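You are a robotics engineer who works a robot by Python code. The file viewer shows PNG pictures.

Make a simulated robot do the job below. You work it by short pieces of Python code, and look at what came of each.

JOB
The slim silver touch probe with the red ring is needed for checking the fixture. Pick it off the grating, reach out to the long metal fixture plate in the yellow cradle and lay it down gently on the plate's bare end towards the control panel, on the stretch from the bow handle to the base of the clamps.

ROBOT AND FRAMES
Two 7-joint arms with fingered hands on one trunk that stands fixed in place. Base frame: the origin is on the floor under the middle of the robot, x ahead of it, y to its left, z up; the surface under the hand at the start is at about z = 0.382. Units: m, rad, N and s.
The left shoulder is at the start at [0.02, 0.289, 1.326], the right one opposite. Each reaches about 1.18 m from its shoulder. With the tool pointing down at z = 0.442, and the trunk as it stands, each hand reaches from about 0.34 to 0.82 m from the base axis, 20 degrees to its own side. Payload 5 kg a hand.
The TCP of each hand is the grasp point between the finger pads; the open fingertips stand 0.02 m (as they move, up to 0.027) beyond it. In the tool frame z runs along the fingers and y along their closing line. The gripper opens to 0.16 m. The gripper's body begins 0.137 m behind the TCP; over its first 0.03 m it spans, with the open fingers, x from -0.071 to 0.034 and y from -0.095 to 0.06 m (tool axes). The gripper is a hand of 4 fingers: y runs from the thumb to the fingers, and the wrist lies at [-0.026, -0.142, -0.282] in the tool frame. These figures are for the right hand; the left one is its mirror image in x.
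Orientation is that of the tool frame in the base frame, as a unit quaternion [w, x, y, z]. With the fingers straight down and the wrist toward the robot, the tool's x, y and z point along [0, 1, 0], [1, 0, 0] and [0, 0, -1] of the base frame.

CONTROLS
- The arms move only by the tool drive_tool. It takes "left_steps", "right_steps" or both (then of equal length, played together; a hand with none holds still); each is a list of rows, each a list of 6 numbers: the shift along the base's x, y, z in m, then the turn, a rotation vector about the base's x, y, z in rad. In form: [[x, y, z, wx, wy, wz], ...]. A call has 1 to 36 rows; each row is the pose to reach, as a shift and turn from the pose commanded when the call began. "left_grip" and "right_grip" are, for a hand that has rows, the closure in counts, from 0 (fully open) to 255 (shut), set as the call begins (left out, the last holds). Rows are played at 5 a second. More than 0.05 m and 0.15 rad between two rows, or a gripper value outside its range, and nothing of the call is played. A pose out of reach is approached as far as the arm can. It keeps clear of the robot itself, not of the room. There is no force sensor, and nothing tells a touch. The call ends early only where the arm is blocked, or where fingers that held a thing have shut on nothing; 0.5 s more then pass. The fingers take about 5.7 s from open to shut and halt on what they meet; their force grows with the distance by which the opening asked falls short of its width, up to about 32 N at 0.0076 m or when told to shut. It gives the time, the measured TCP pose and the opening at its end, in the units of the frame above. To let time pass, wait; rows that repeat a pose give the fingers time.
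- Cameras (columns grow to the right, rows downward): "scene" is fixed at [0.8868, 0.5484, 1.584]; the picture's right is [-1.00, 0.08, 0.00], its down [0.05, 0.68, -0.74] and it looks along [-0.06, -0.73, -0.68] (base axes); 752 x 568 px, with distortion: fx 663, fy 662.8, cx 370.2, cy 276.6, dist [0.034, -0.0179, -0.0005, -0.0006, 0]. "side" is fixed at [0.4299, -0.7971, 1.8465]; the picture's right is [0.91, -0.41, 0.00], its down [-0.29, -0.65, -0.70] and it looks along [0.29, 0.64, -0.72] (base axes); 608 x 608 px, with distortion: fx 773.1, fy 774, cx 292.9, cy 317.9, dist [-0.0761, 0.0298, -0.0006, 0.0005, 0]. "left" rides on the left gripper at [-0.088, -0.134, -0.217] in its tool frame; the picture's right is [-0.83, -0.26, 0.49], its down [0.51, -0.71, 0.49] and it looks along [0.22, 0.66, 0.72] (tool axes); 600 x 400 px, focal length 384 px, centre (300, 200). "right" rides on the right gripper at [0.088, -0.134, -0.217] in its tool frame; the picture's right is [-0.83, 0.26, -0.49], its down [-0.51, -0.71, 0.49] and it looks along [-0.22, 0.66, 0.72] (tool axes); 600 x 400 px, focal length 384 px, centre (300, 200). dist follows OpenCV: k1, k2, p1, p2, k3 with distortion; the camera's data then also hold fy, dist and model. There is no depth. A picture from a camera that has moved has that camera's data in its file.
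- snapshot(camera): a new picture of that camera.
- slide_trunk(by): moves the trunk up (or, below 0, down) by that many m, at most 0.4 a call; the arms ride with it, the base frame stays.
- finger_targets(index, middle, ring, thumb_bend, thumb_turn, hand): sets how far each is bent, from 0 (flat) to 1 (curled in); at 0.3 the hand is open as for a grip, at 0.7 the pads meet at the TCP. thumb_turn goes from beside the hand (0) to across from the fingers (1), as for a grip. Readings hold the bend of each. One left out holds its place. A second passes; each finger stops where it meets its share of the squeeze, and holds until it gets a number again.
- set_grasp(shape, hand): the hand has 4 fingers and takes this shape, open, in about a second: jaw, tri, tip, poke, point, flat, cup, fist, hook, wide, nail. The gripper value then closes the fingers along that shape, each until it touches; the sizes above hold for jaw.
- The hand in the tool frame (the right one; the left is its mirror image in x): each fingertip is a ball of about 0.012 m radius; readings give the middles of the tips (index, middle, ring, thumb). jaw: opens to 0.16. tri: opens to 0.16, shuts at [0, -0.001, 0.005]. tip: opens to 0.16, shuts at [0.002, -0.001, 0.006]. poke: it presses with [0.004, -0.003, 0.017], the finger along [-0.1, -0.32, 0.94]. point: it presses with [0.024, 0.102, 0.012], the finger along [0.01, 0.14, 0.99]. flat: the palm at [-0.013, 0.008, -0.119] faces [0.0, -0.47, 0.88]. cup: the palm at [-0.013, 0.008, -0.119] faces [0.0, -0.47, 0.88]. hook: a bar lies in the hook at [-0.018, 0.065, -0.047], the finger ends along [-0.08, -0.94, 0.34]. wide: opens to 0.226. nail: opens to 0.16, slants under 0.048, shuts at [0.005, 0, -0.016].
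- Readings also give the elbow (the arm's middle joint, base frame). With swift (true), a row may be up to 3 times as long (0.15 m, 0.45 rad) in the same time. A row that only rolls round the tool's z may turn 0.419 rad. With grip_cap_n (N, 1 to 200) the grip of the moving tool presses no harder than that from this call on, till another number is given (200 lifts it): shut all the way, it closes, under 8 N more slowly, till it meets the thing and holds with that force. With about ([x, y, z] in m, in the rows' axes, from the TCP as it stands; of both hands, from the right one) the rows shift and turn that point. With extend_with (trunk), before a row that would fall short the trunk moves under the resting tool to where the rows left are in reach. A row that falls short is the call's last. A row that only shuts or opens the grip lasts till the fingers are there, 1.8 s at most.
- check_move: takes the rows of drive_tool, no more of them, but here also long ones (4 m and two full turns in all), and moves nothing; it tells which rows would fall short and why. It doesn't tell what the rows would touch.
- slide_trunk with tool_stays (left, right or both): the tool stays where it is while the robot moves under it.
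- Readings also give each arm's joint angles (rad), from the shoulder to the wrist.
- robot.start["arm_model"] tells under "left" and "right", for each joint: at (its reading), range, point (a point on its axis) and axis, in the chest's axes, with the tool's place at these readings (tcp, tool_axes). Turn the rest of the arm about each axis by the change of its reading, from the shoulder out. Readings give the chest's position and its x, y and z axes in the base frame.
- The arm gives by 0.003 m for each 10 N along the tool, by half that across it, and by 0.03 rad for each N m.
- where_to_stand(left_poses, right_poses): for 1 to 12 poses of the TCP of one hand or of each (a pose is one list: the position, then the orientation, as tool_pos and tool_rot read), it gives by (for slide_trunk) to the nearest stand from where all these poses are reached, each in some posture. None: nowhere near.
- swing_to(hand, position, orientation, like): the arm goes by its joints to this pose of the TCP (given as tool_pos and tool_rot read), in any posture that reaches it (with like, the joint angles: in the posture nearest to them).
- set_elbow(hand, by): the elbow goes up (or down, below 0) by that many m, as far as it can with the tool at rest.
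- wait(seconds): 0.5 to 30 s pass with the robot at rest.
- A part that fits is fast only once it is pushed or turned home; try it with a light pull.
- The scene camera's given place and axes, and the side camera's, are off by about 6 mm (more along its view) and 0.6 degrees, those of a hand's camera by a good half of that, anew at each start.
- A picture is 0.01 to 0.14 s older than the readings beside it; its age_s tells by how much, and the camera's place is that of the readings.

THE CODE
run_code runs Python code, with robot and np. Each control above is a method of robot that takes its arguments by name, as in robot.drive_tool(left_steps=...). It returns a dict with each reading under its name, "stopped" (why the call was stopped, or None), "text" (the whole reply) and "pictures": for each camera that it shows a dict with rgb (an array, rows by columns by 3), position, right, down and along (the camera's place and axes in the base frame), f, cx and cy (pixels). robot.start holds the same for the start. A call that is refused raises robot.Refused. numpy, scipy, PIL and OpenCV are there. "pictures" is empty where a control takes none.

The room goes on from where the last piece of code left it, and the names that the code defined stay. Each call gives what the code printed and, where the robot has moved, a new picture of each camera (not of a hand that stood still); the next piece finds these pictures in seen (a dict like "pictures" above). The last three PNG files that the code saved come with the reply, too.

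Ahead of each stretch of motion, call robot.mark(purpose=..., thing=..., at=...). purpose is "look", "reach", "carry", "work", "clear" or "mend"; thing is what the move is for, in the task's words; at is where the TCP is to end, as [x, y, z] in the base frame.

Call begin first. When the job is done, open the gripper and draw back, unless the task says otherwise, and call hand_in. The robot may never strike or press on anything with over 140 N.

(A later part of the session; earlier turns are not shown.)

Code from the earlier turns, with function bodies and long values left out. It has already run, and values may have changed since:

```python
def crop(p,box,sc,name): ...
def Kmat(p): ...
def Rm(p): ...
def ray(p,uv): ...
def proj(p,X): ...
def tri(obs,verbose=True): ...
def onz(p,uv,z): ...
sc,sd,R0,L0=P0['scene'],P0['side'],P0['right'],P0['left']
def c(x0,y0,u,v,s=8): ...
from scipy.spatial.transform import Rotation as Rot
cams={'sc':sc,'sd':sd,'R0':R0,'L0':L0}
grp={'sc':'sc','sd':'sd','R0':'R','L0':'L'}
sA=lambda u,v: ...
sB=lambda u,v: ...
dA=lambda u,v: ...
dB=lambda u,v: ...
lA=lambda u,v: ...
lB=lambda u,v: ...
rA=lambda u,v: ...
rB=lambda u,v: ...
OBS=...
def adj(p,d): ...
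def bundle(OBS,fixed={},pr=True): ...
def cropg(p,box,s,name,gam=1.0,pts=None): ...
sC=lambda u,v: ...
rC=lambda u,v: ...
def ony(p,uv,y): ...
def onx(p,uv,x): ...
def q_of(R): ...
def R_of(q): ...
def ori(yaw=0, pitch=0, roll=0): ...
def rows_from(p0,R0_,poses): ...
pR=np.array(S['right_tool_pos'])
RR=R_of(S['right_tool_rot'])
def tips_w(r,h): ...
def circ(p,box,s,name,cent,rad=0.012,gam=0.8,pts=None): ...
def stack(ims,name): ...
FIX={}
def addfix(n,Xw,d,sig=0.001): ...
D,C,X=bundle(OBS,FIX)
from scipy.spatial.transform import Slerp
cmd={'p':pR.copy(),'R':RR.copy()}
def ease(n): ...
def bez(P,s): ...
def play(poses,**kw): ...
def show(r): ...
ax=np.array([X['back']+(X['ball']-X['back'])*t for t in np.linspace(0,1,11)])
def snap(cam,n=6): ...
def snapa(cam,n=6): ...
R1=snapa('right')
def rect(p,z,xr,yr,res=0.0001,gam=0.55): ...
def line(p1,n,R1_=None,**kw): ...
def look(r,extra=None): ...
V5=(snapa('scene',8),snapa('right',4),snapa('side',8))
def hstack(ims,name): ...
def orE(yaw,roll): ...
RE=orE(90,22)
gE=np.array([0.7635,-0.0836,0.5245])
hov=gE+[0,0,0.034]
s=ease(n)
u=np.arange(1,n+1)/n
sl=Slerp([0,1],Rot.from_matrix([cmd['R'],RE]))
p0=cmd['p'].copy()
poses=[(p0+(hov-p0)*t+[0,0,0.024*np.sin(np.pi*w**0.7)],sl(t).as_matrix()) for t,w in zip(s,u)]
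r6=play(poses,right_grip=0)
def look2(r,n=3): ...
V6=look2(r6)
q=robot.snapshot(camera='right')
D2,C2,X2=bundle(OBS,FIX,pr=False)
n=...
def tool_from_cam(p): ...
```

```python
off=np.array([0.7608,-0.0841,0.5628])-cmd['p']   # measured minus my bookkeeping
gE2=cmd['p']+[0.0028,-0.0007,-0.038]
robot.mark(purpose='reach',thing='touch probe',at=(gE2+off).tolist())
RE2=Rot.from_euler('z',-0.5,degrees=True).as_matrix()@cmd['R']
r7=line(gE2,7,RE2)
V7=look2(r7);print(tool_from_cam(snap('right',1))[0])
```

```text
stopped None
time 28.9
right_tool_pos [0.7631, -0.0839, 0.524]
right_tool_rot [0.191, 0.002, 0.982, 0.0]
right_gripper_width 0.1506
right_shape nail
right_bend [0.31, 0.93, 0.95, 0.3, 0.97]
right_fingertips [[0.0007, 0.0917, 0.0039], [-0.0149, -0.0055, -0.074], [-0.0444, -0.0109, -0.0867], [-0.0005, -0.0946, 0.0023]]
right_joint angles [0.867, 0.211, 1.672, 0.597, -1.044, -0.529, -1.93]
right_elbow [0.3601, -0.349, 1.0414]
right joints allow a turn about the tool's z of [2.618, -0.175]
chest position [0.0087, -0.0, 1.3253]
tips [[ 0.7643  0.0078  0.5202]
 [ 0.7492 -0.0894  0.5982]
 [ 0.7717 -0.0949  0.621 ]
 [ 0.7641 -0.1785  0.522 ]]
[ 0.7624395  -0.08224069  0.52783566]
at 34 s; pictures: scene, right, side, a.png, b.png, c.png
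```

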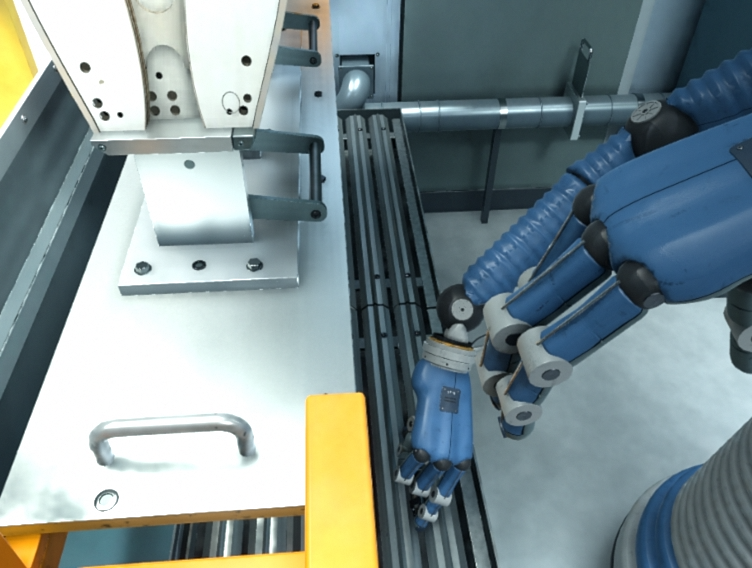

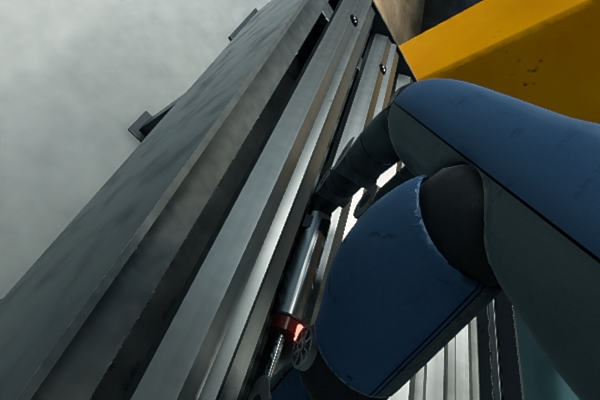

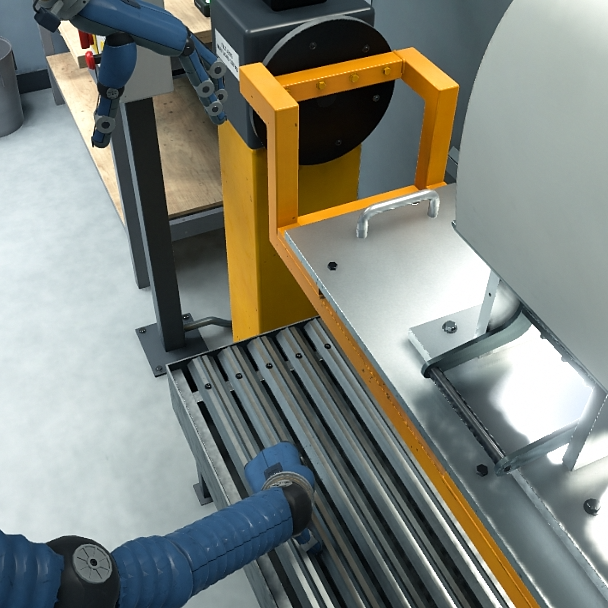

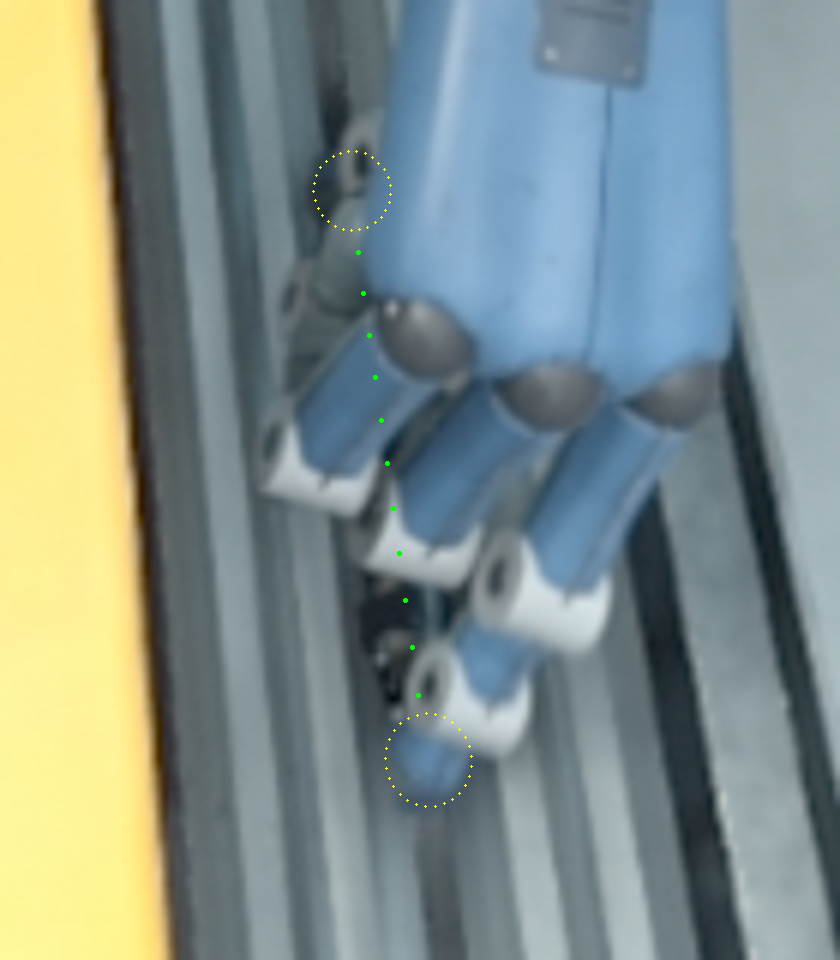

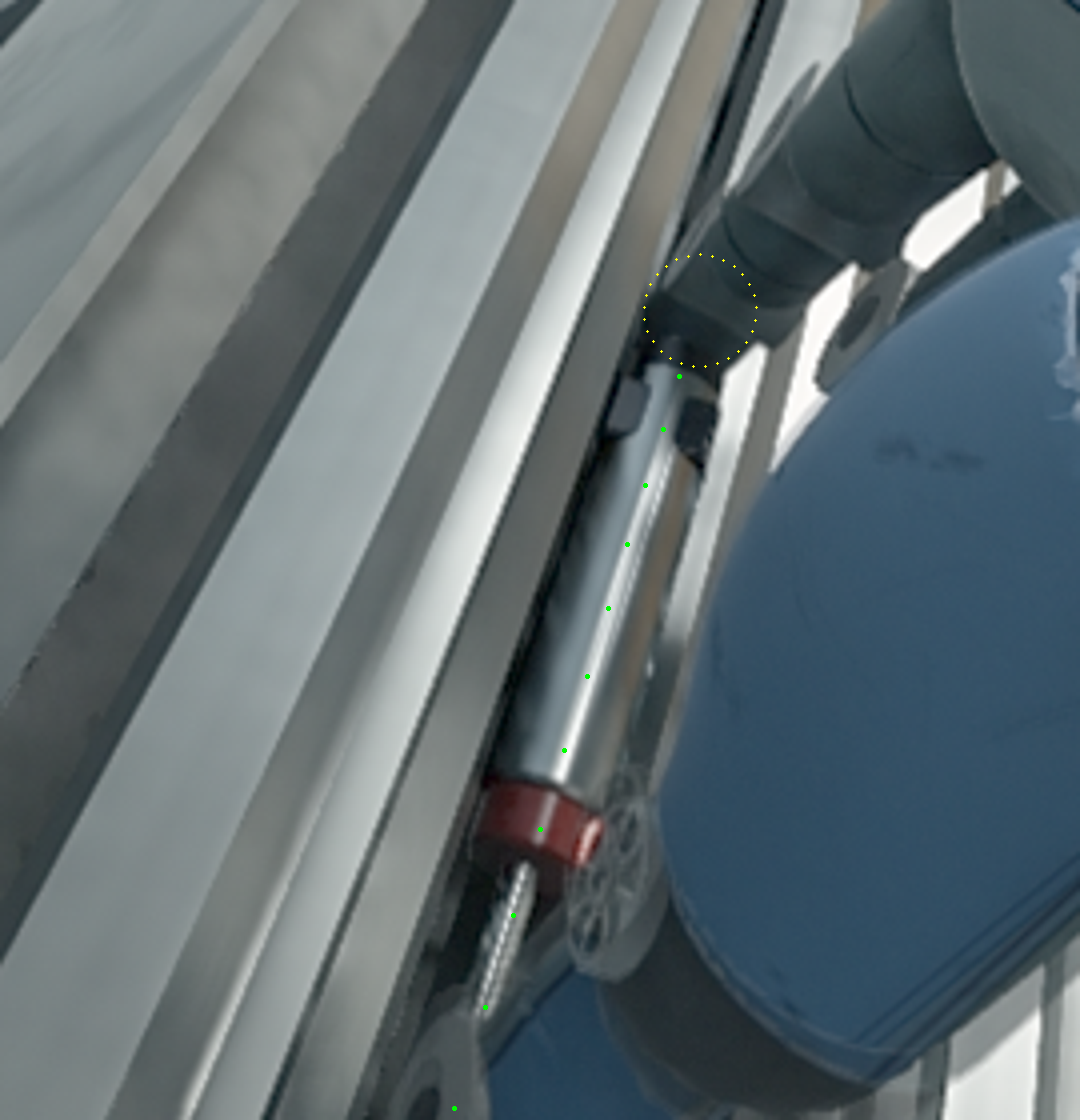

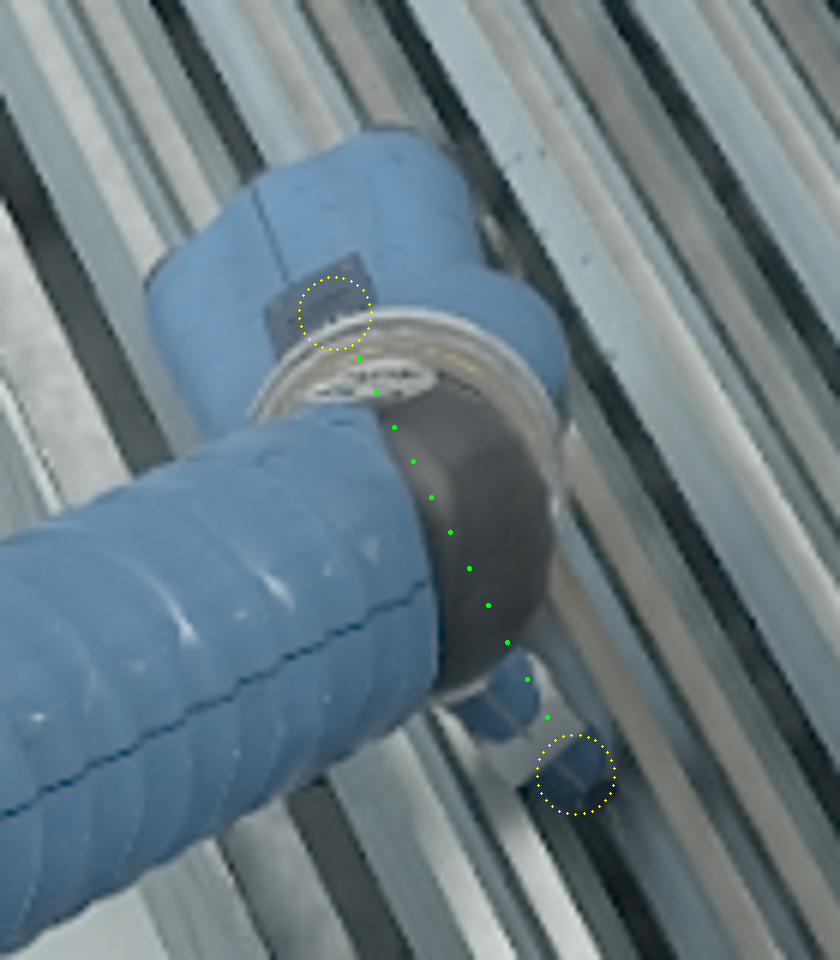

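```python
ims=[]
for i in range(4):
    p=snap('right',1);print(tool_from_cam(p)[0].round(4),p['age_s'])
    ims.append(circ(adj(p,D['R']),(240,150,400,400),3,None,tips_w(r7,'right')[[0,3]],gam=0.55,pts=ax))
hstack(ims,'a.png')
```

```text
[ 0.7623 -0.0821  0.5276] 0.125
[ 0.7623 -0.0821  0.5277] 0.133
[ 0.7623 -0.0821  0.5277] 0.119
[ 0.7623 -0.0821  0.5277] 0.127
at 38 s; pictures: a.png
```

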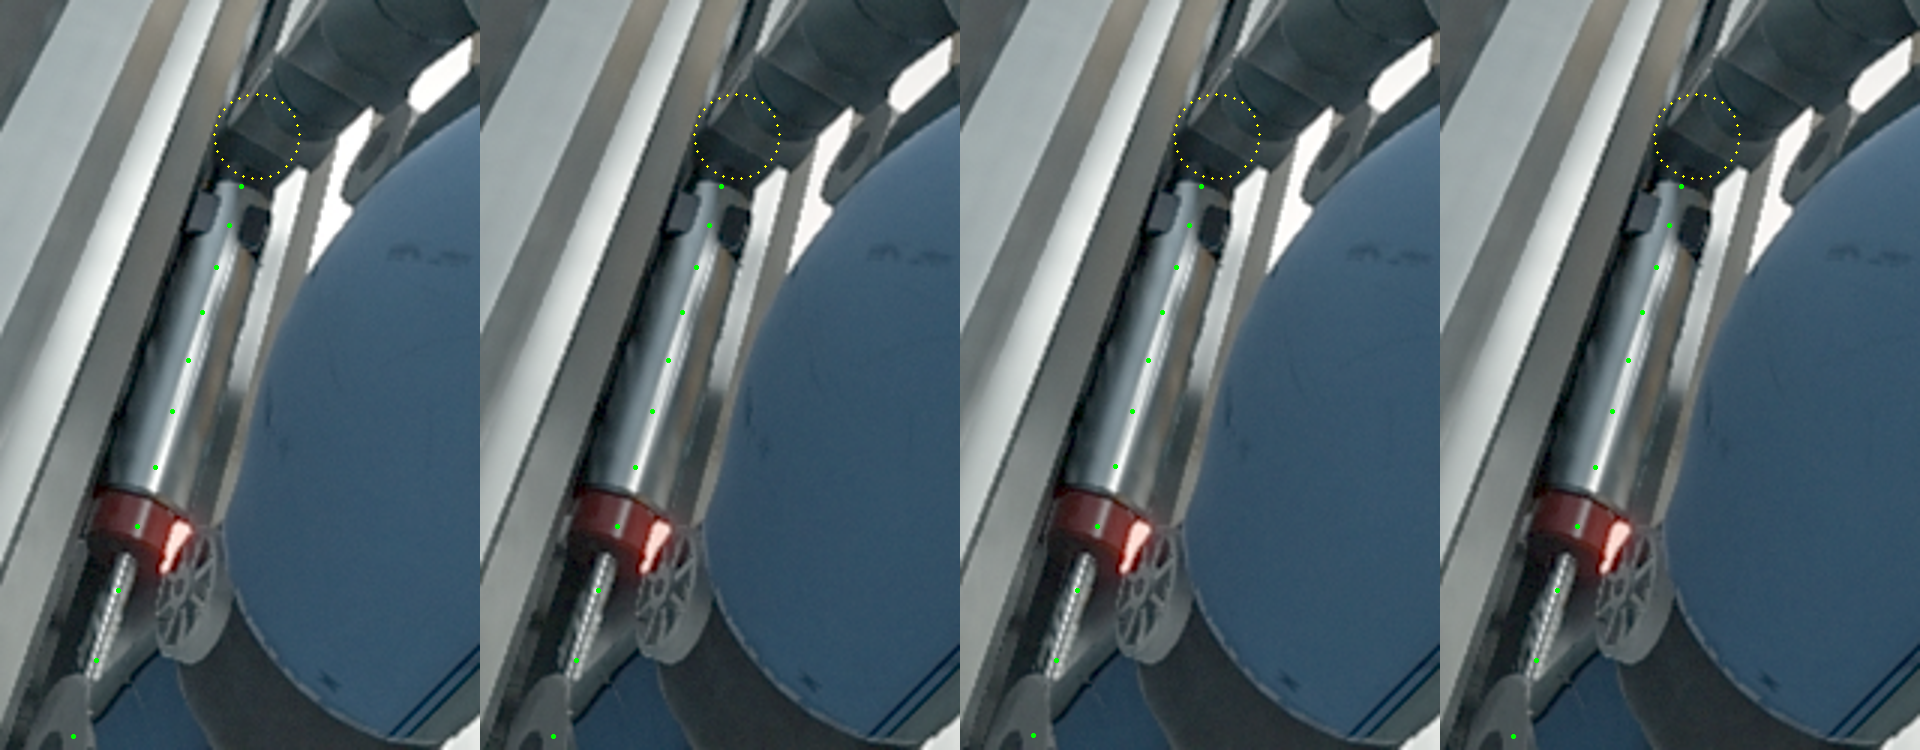

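```python
r8=robot.wait(seconds=0.5);show(r8)
V8=look2(r8,1)
```

```text
stopped None
time 40.2
right_tool_pos [0.7625, -0.0837, 0.5265]
right_tool_rot [0.191, -0.001, 0.982, 0.004]
right_gripper_width 0.1383
right_shape nail
right_bend [0.34, 0.93, 0.95, 0.36, 0.97]
right_fingertips [[0.0013, 0.0815, 0.0056], [-0.0149, -0.0055, -0.074], [-0.0444, -0.0109, -0.0867], [0.0009, -0.0924, 0.0018]]
right_joint angles [0.866, 0.213, 1.681, 0.6, -1.038, -0.539, -1.943]
right_elbow [0.3599, -0.3518, 1.0413]
chest position [0.0095, -0.0007, 1.3253]
tips [[ 0.7631 -0.0022  0.5214]
 [ 0.7486 -0.0898  0.6006]
 [ 0.7712 -0.0953  0.6234]
 [ 0.7627 -0.1761  0.5238]]
at 42 s; pictures: scene, side, a.png, b.png, c.png
```

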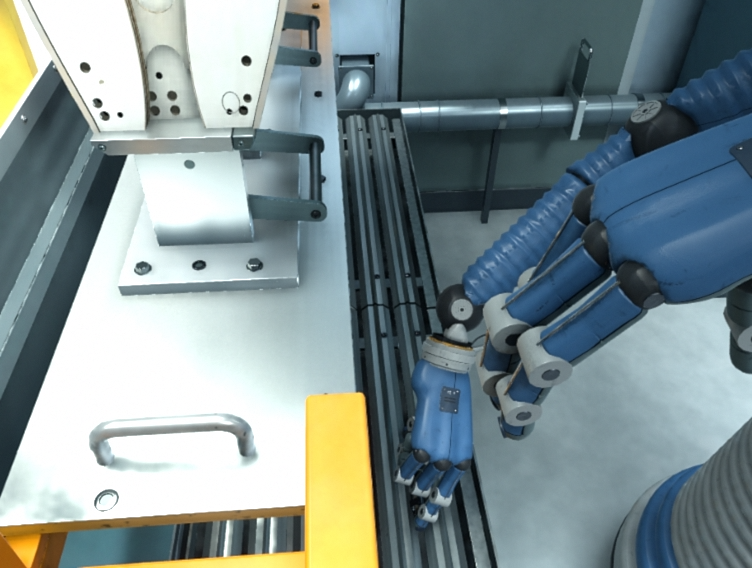

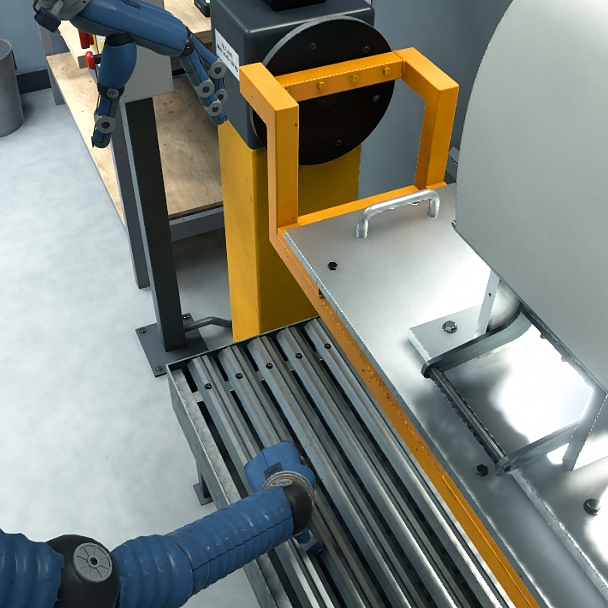

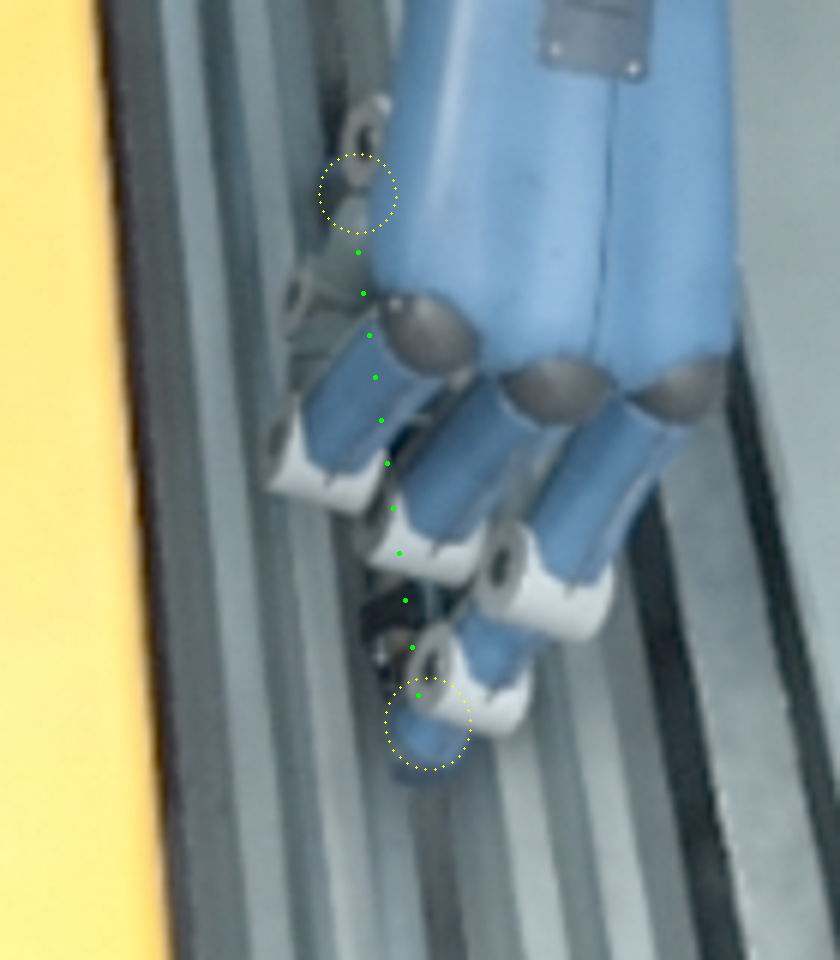

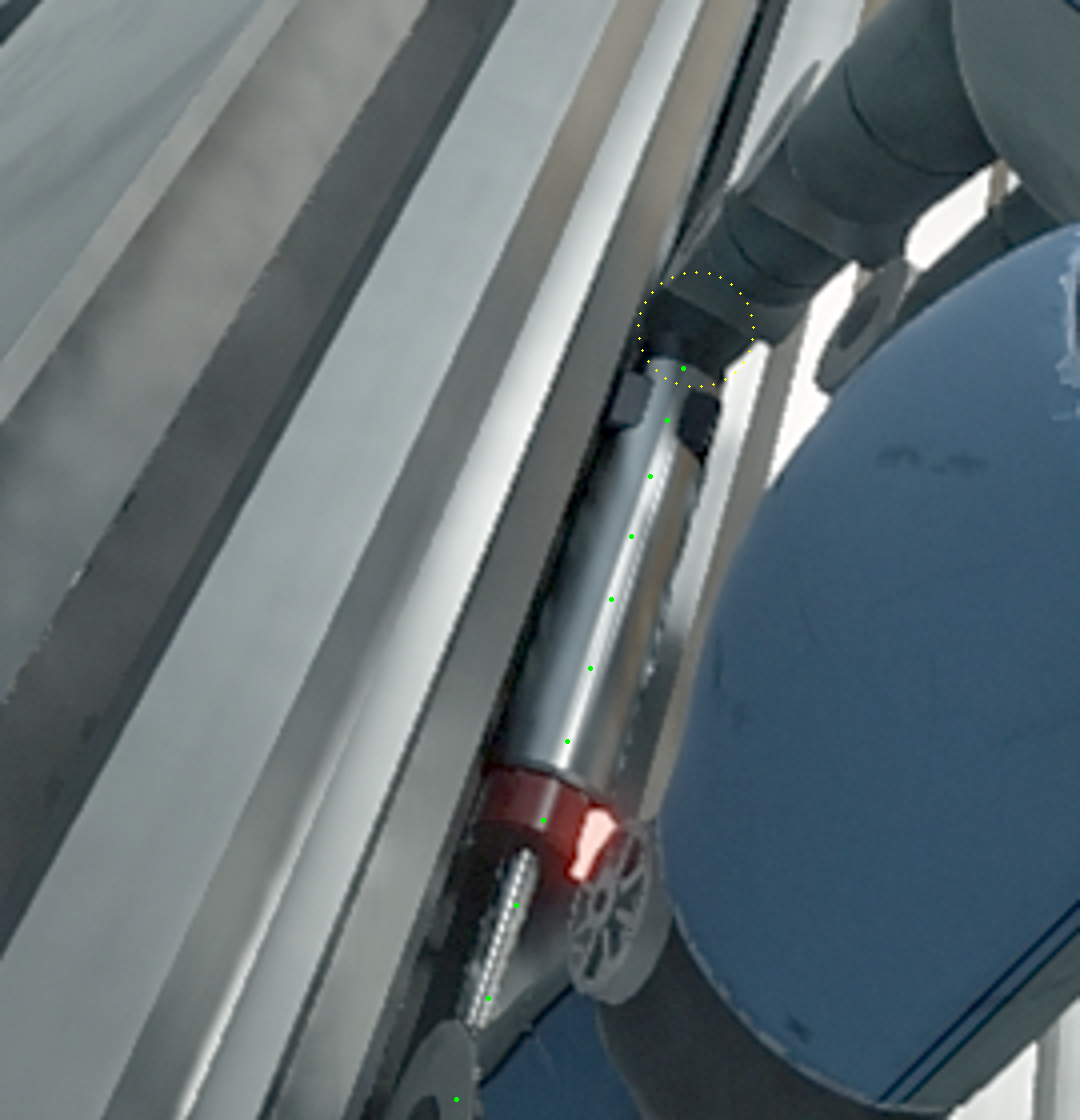

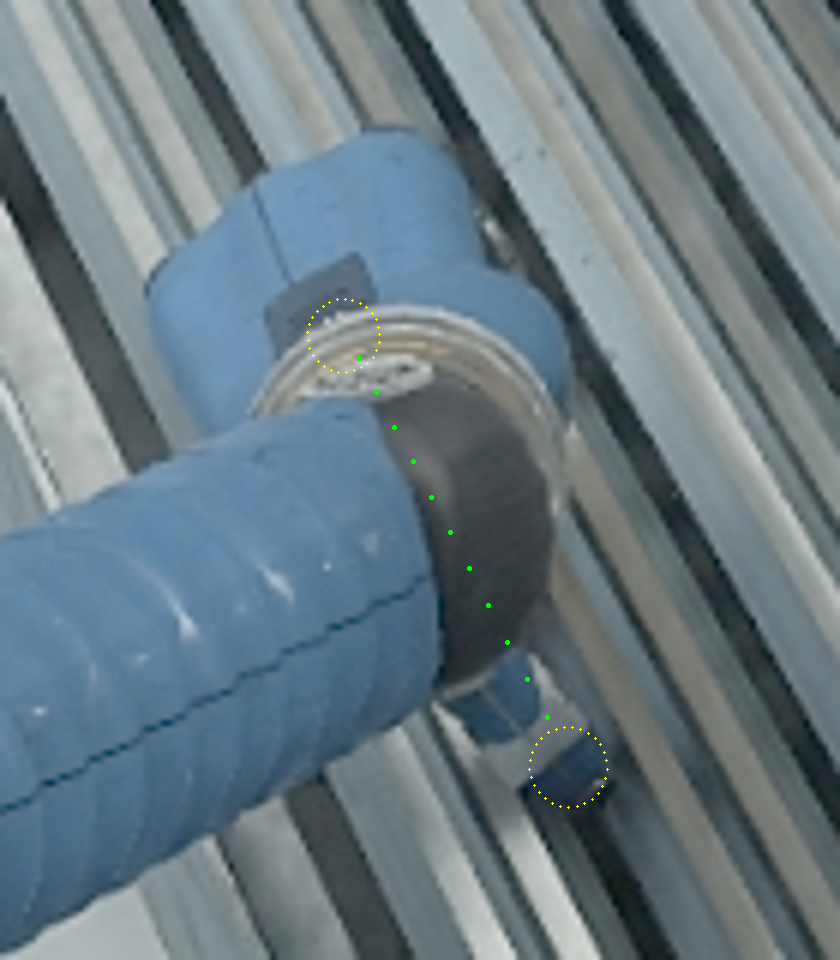

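```python
robot.mark(purpose='reach',thing='touch probe',at=[0.763,-0.084,0.526])
r9=play([(cmd['p'].copy(),cmd['R'])]*2,right_grip=255,grip_cap_n=10)
if r9['stopped'] is None and r9['right_gripper_width']>0.12:
    robot.mark(purpose='carry',thing='touch probe',at=[1.02,0.0,0.975])
    p0=cmd['p'].copy()
    r10=play([(p0+[0,0,dz],cmd['R']) for dz in [0.002,0.006,0.012,0.020,0.028,0.035,0.04]])
    V10=look2(r10,1)
```

```text
stopped None
time 43.9
right_tool_pos [0.7623, -0.0851, 0.5275]
right_tool_rot [0.19, 0.0, 0.982, 0.002]
right_gripper_width 0.1408
right_shape nail
right_bend [0.34, 0.99, 1.0, 0.37, 0.97]
right_fingertips [[-0.0004, 0.0838, 0.0066], [-0.0146, -0.0063, -0.0877], [-0.0445, -0.0087, -0.0995], [-0.0001, -0.0902, 0.0031]]
right_joint angles [0.867, 0.215, 1.676, 0.6, -1.04, -0.538, -1.934]
right_elbow [0.3613, -0.3518, 1.0435]
right joints allow a turn about the tool's z of [2.618, -0.175]
chest position [0.009, -0.0009, 1.3253]
tips [[ 0.7651 -0.0013  0.5219]
 [ 0.7431 -0.0918  0.6143]
 [ 0.7665 -0.0942  0.6364]
 [ 0.7636 -0.1753  0.5243]]
stopped None
time 45.8
right_tool_pos [0.7637, -0.0861, 0.5625]
right_tool_rot [0.191, 0.005, 0.982, 0.001]
right_gripper_width 0.1411
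right_shape nail
right_bend [0.34, 1.0, 1.0, 0.35, 0.97]
right_fingertips [[-0.0004, 0.0838, 0.0066], [-0.0143, -0.0042, -0.0913], [-0.0454, -0.0068, -0.1028], [0.002, -0.089, 0.0035]]
right_joint angles [0.923, 0.314, 1.592, 0.812, -1.14, -0.48, -1.714]
right_elbow [0.3664, -0.396, 1.0651]
right joints allow a turn about the tool's z of [2.967, -0.524]
chest position [0.0114, -0.0003, 1.3253]
tips [[ 0.7673 -0.0023  0.5569]
 [ 0.7427 -0.0905  0.6525]
 [ 0.7672 -0.0934  0.6748]
 [ 0.7623 -0.1751  0.5582]]
at 46 s; pictures: scene, right, side, a.png, b.png, c.png
```

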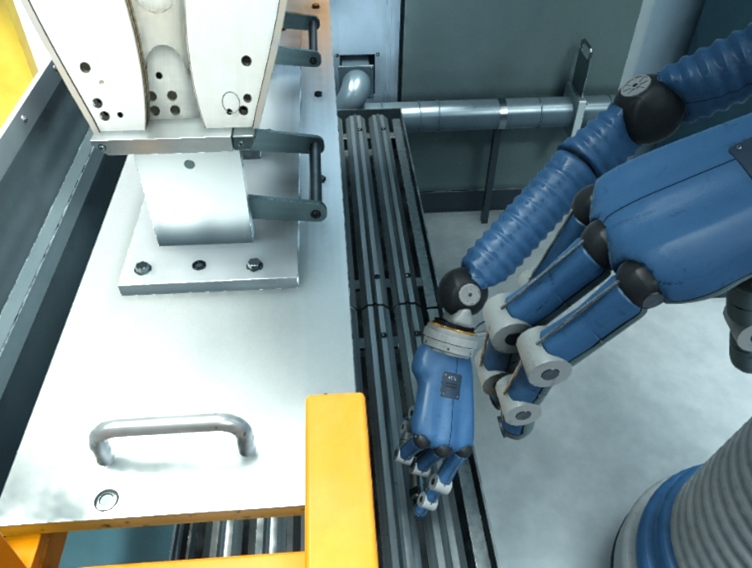

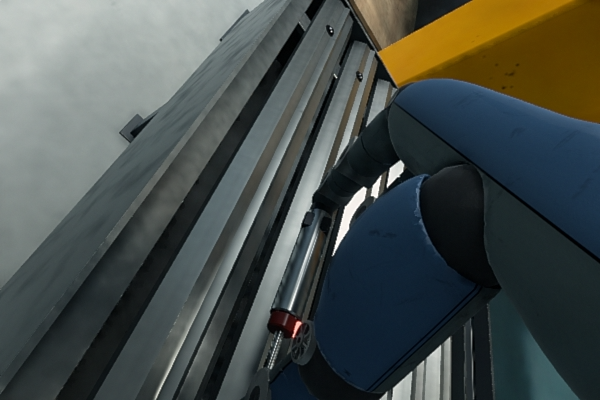

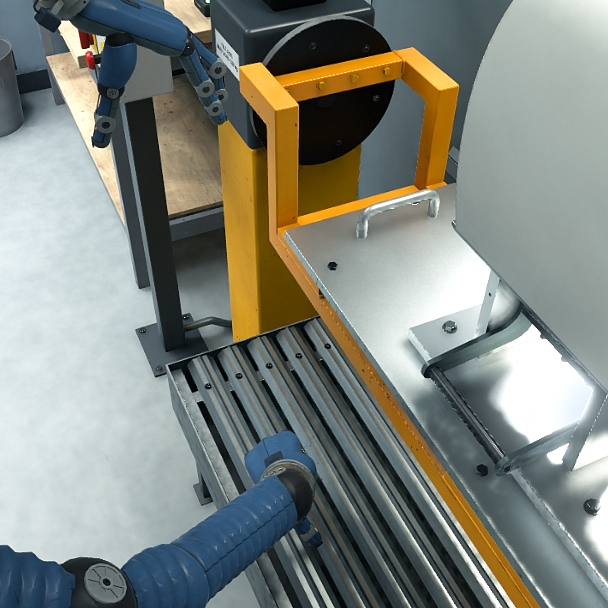

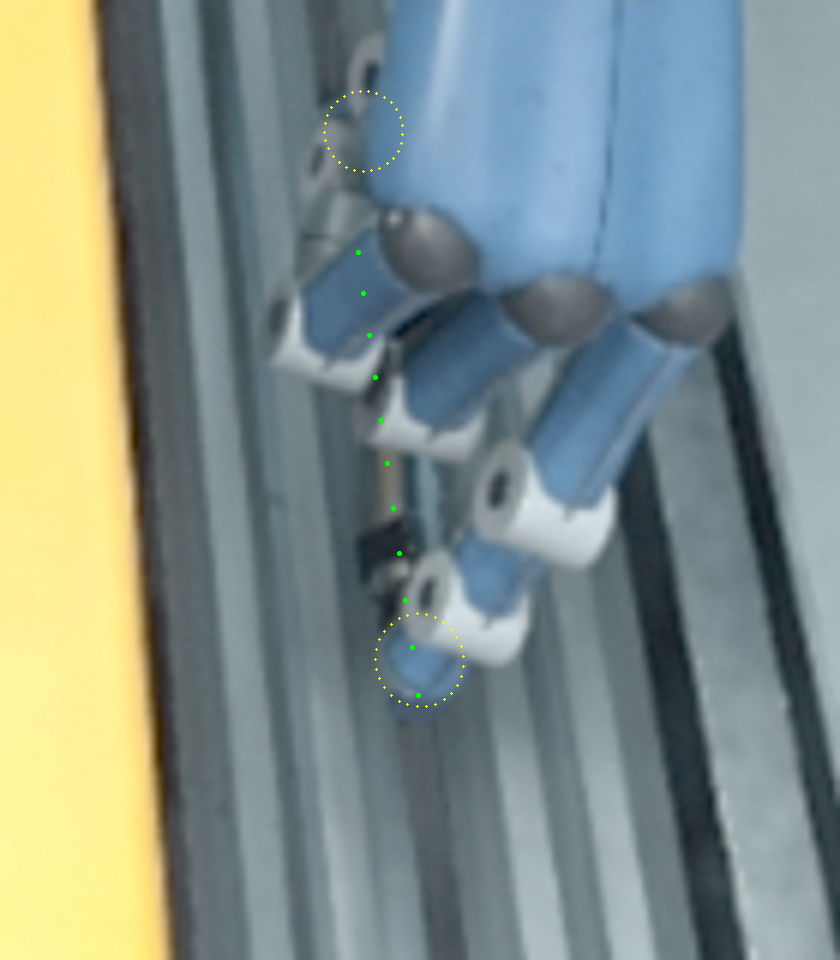

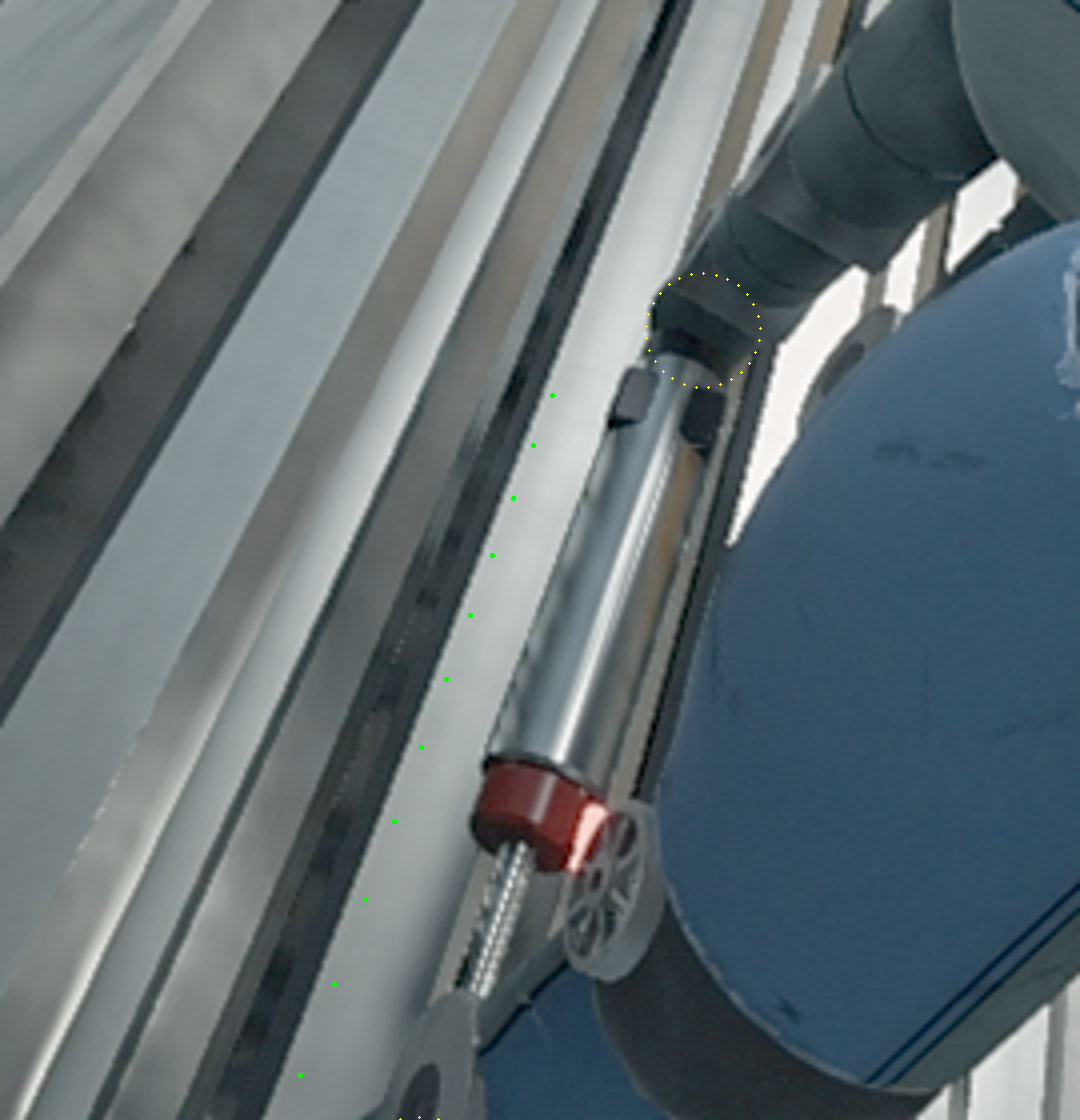

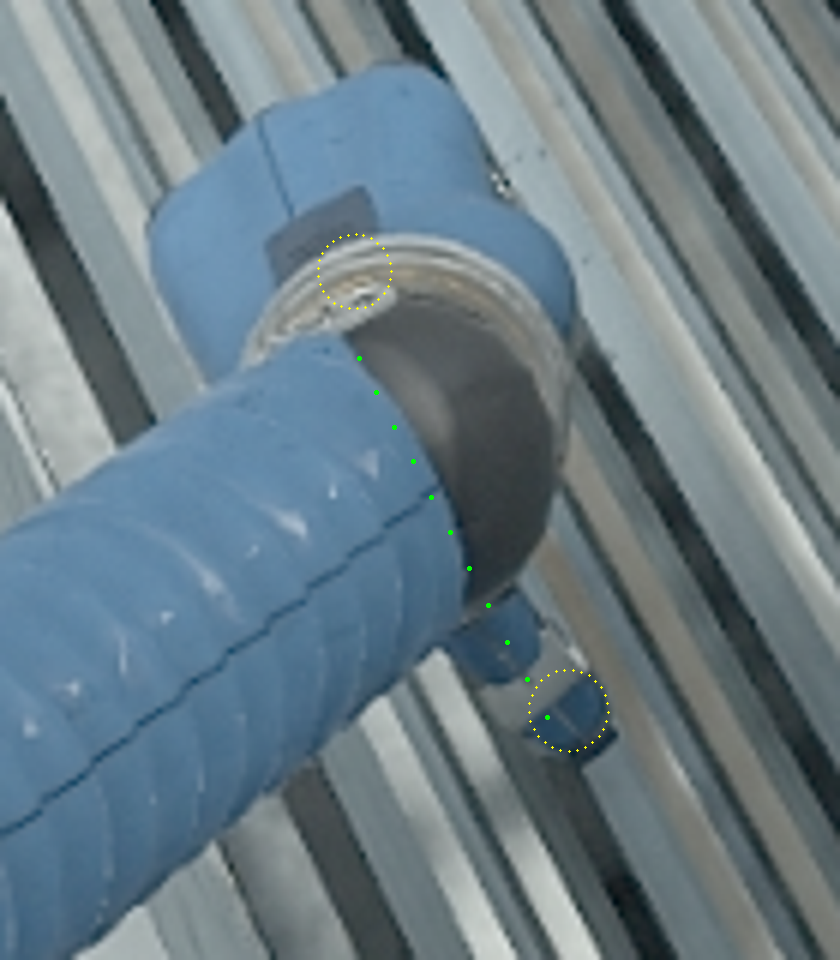

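```python
pm=np.array(r10['right_tool_pos']);off=pm-cmd['p'];print(off)
RP=orE(55,45)
pc_tool=np.array([0.0017,-0.002,0.009])
place=np.array([1.02,0.004,0.9605+0.011])-RP@pc_tool;print(place)
above=place+[0,0,0.025]
n=32;s=ease(n)
pts=bez([pm,[0.75,-0.075,0.85],[0.70,-0.01,1.16],[0.98,0.004,1.11],above],s)
sl=Slerp([0,1],Rot.from_matrix([cmd['R'],RP]))
Rs=[sl(t).as_matrix() for t in s]
hp=np.array([[0,0.084,0.006],[0,-0.09,0.003],[0,0,0.009],[0.01,0.06,-0.05],[-0.06,0.04,-0.06],[-0.03,0.05,-0.05],[-0.07,0.04,-0.13],[0.03,0.04,-0.13],[0.088,-0.134,-0.217],[-0.026,-0.142,-0.282]])
boxes={'plate':([0.868,-1.2,0.875],[1.25,0.28,0.962]),'base':([0.90,-1,0.96],[1.2,-0.12,1.03]),'door':([0.93,-1,1.15],[1.25,-0.09,1.8]),'bow':([0.98,0.12,0.96],[1.15,0.143,1.025]),'post':([0.87,0.235,0.88],[0.92,0.45,1.19])}
for k,(lo,hi) in boxes.items():
    d=np.array([np.linalg.norm(np.maximum(0,np.maximum(np.array(lo)-(p+hp@R.T),(p+hp@R.T)-hi)),axis=1).min() for p,R in zip(pts,Rs)])
    print(k,d.min().round(3),d.argmin(), d.round(3) if k=='plate' else '')
print(pts.round(3))
poses=[(p-off,R) for p,R in zip(pts,Rs)]
print(robot.check_move(right_steps=rows_from(cmd['p'],cmd['R'],poses+[(place-off-[0,0,0.006],RP)]))['text'])
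```

```text
[-0.0026 -0.0018  0.002 ]
[1.01691879 0.00859904 0.97906604]
plate 0.036 31 [0.186 0.181 0.173 0.162 0.15  0.136 0.123 0.112 0.105 0.103 0.089 0.083
 0.082 0.081 0.079 0.073 0.062 0.052 0.057 0.073 0.091 0.102 0.105 0.102
 0.095 0.085 0.074 0.062 0.052 0.043 0.038 0.036]
base 0.05 26 
door 0.091 24 
bow 0.039 31 
post 0.132 31 
[[ 0.764 -0.086  0.565]
 [ 0.763 -0.086  0.571]
 [ 0.763 -0.085  0.581]
 [ 0.762 -0.085  0.594]
 [ 0.761 -0.084  0.61 ]
 [ 0.76  -0.082  0.63 ]
 [ 0.759 -0.081  0.652]
 [ 0.757 -0.079  0.677]
 [ 0.756 -0.077  0.703]
 [ 0.755 -0.074  0.732]
 [ 0.754 -0.07   0.762]
 [ 0.754 -0.067  0.793]
 [ 0.755 -0.062  0.825]
 [ 0.757 -0.058  0.859]
 [ 0.761 -0.053  0.892]
 [ 0.766 -0.047  0.925]
 [ 0.775 -0.041  0.958]
 [ 0.787 -0.034  0.989]
 [ 0.803 -0.028  1.018]
 [ 0.823 -0.021  1.042]
 [ 0.848 -0.014  1.06 ]
 [ 0.876 -0.009  1.071]
 [ 0.904 -0.004  1.074]
 [ 0.93  -0.     1.071]
 [ 0.954  0.002  1.064]
 [ 0.973  0.004  1.054]
 [ 0.989  0.006  1.042]
 [ 1.001  0.007  1.031]
 [ 1.009  0.008  1.02 ]
 [ 1.014  0.008  1.012]
 [ 1.016  0.009  1.006]
 [ 1.017  0.009  1.004]]
every row is in reach
right fingertips at the last pose, as now bent (base frame): [[1.069, 0.075, 0.97], [0.97, 0.037, 1.05], [0.98, 0.026, 1.079], [0.967, -0.064, 0.97]]
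at 46 s; pictures: scene, side
```

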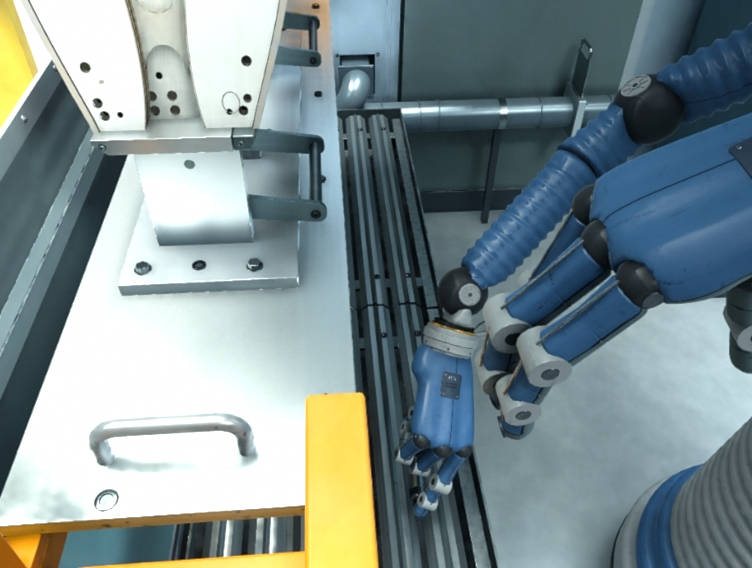

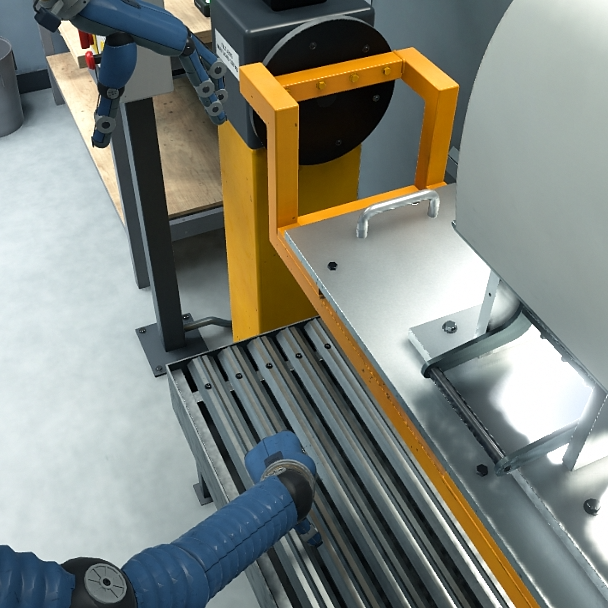

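```python
robot.mark(purpose='carry',thing='touch probe',at=place.tolist())
r11=play(poses)
def look3(r):
    T=tips_w(r,'right');a=snapa('scene',1);b=snapa('right',1);d=snapa('side',1);l=snapa('left',1)
    Rt=R_of(r['right_tool_rot']);axh=np.array([np.array(r['right_tool_pos'])+Rt@[0.0017,y,0.009] for y in np.linspace(0.0728,-0.0723,11)])
    circ(a,(130,250,400,440),4,'a.png',T[[0,3]],gam=1.2,pts=axh)
    circ(b,(150,120,420,400),4,'b.png',T[[0,3]],gam=0.7,pts=axh)
    stack([circ(d,(340,200,500,340),5,None,T[[0,3]],gam=1,pts=axh),circ(l,(390,30,570,160),5,None,T[[0,3]],gam=1,pts=axh)],'c.png')
    print('axis ends',axh[[0,-1]].round(4))
    return a,b,d,l
V11=look3(r11)
```

```text
stopped None
time 53.6
right_tool_pos [1.0174, 0.0098, 1.0055]
right_tool_rot [0.366, 0.276, 0.882, -0.111]
right_gripper_width 0.1408
right_shape nail
right_bend [0.34, 1.0, 1.0, 0.35, 0.97]
right_fingertips [[0.0001, 0.0833, 0.006], [-0.0143, -0.0042, -0.0913], [-0.0454, -0.0068, -0.1028], [0.0016, -0.0902, 0.0027]]
right_joint angles [1.506, 0.047, 1.428, 0.843, -2.321, -0.693, -0.002]
right_elbow [0.4675, -0.2767, 1.2917]
right joints allow a turn about the tool's z of [1.222, -0.175]
chest position [0.0118, 0.0016, 1.3233]
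tips [[ 1.0682  0.076   1.0017]
 [ 0.97    0.0369  1.0802]
 [ 0.9798  0.0267  1.1103]
 [ 0.9668 -0.0649  1.0019]]
axis ends [[ 1.063   0.0668  0.9984]
 [ 0.9806 -0.0526  0.9975]]
at 54 s; pictures: scene, right, side, a.png, b.png, c.png
```

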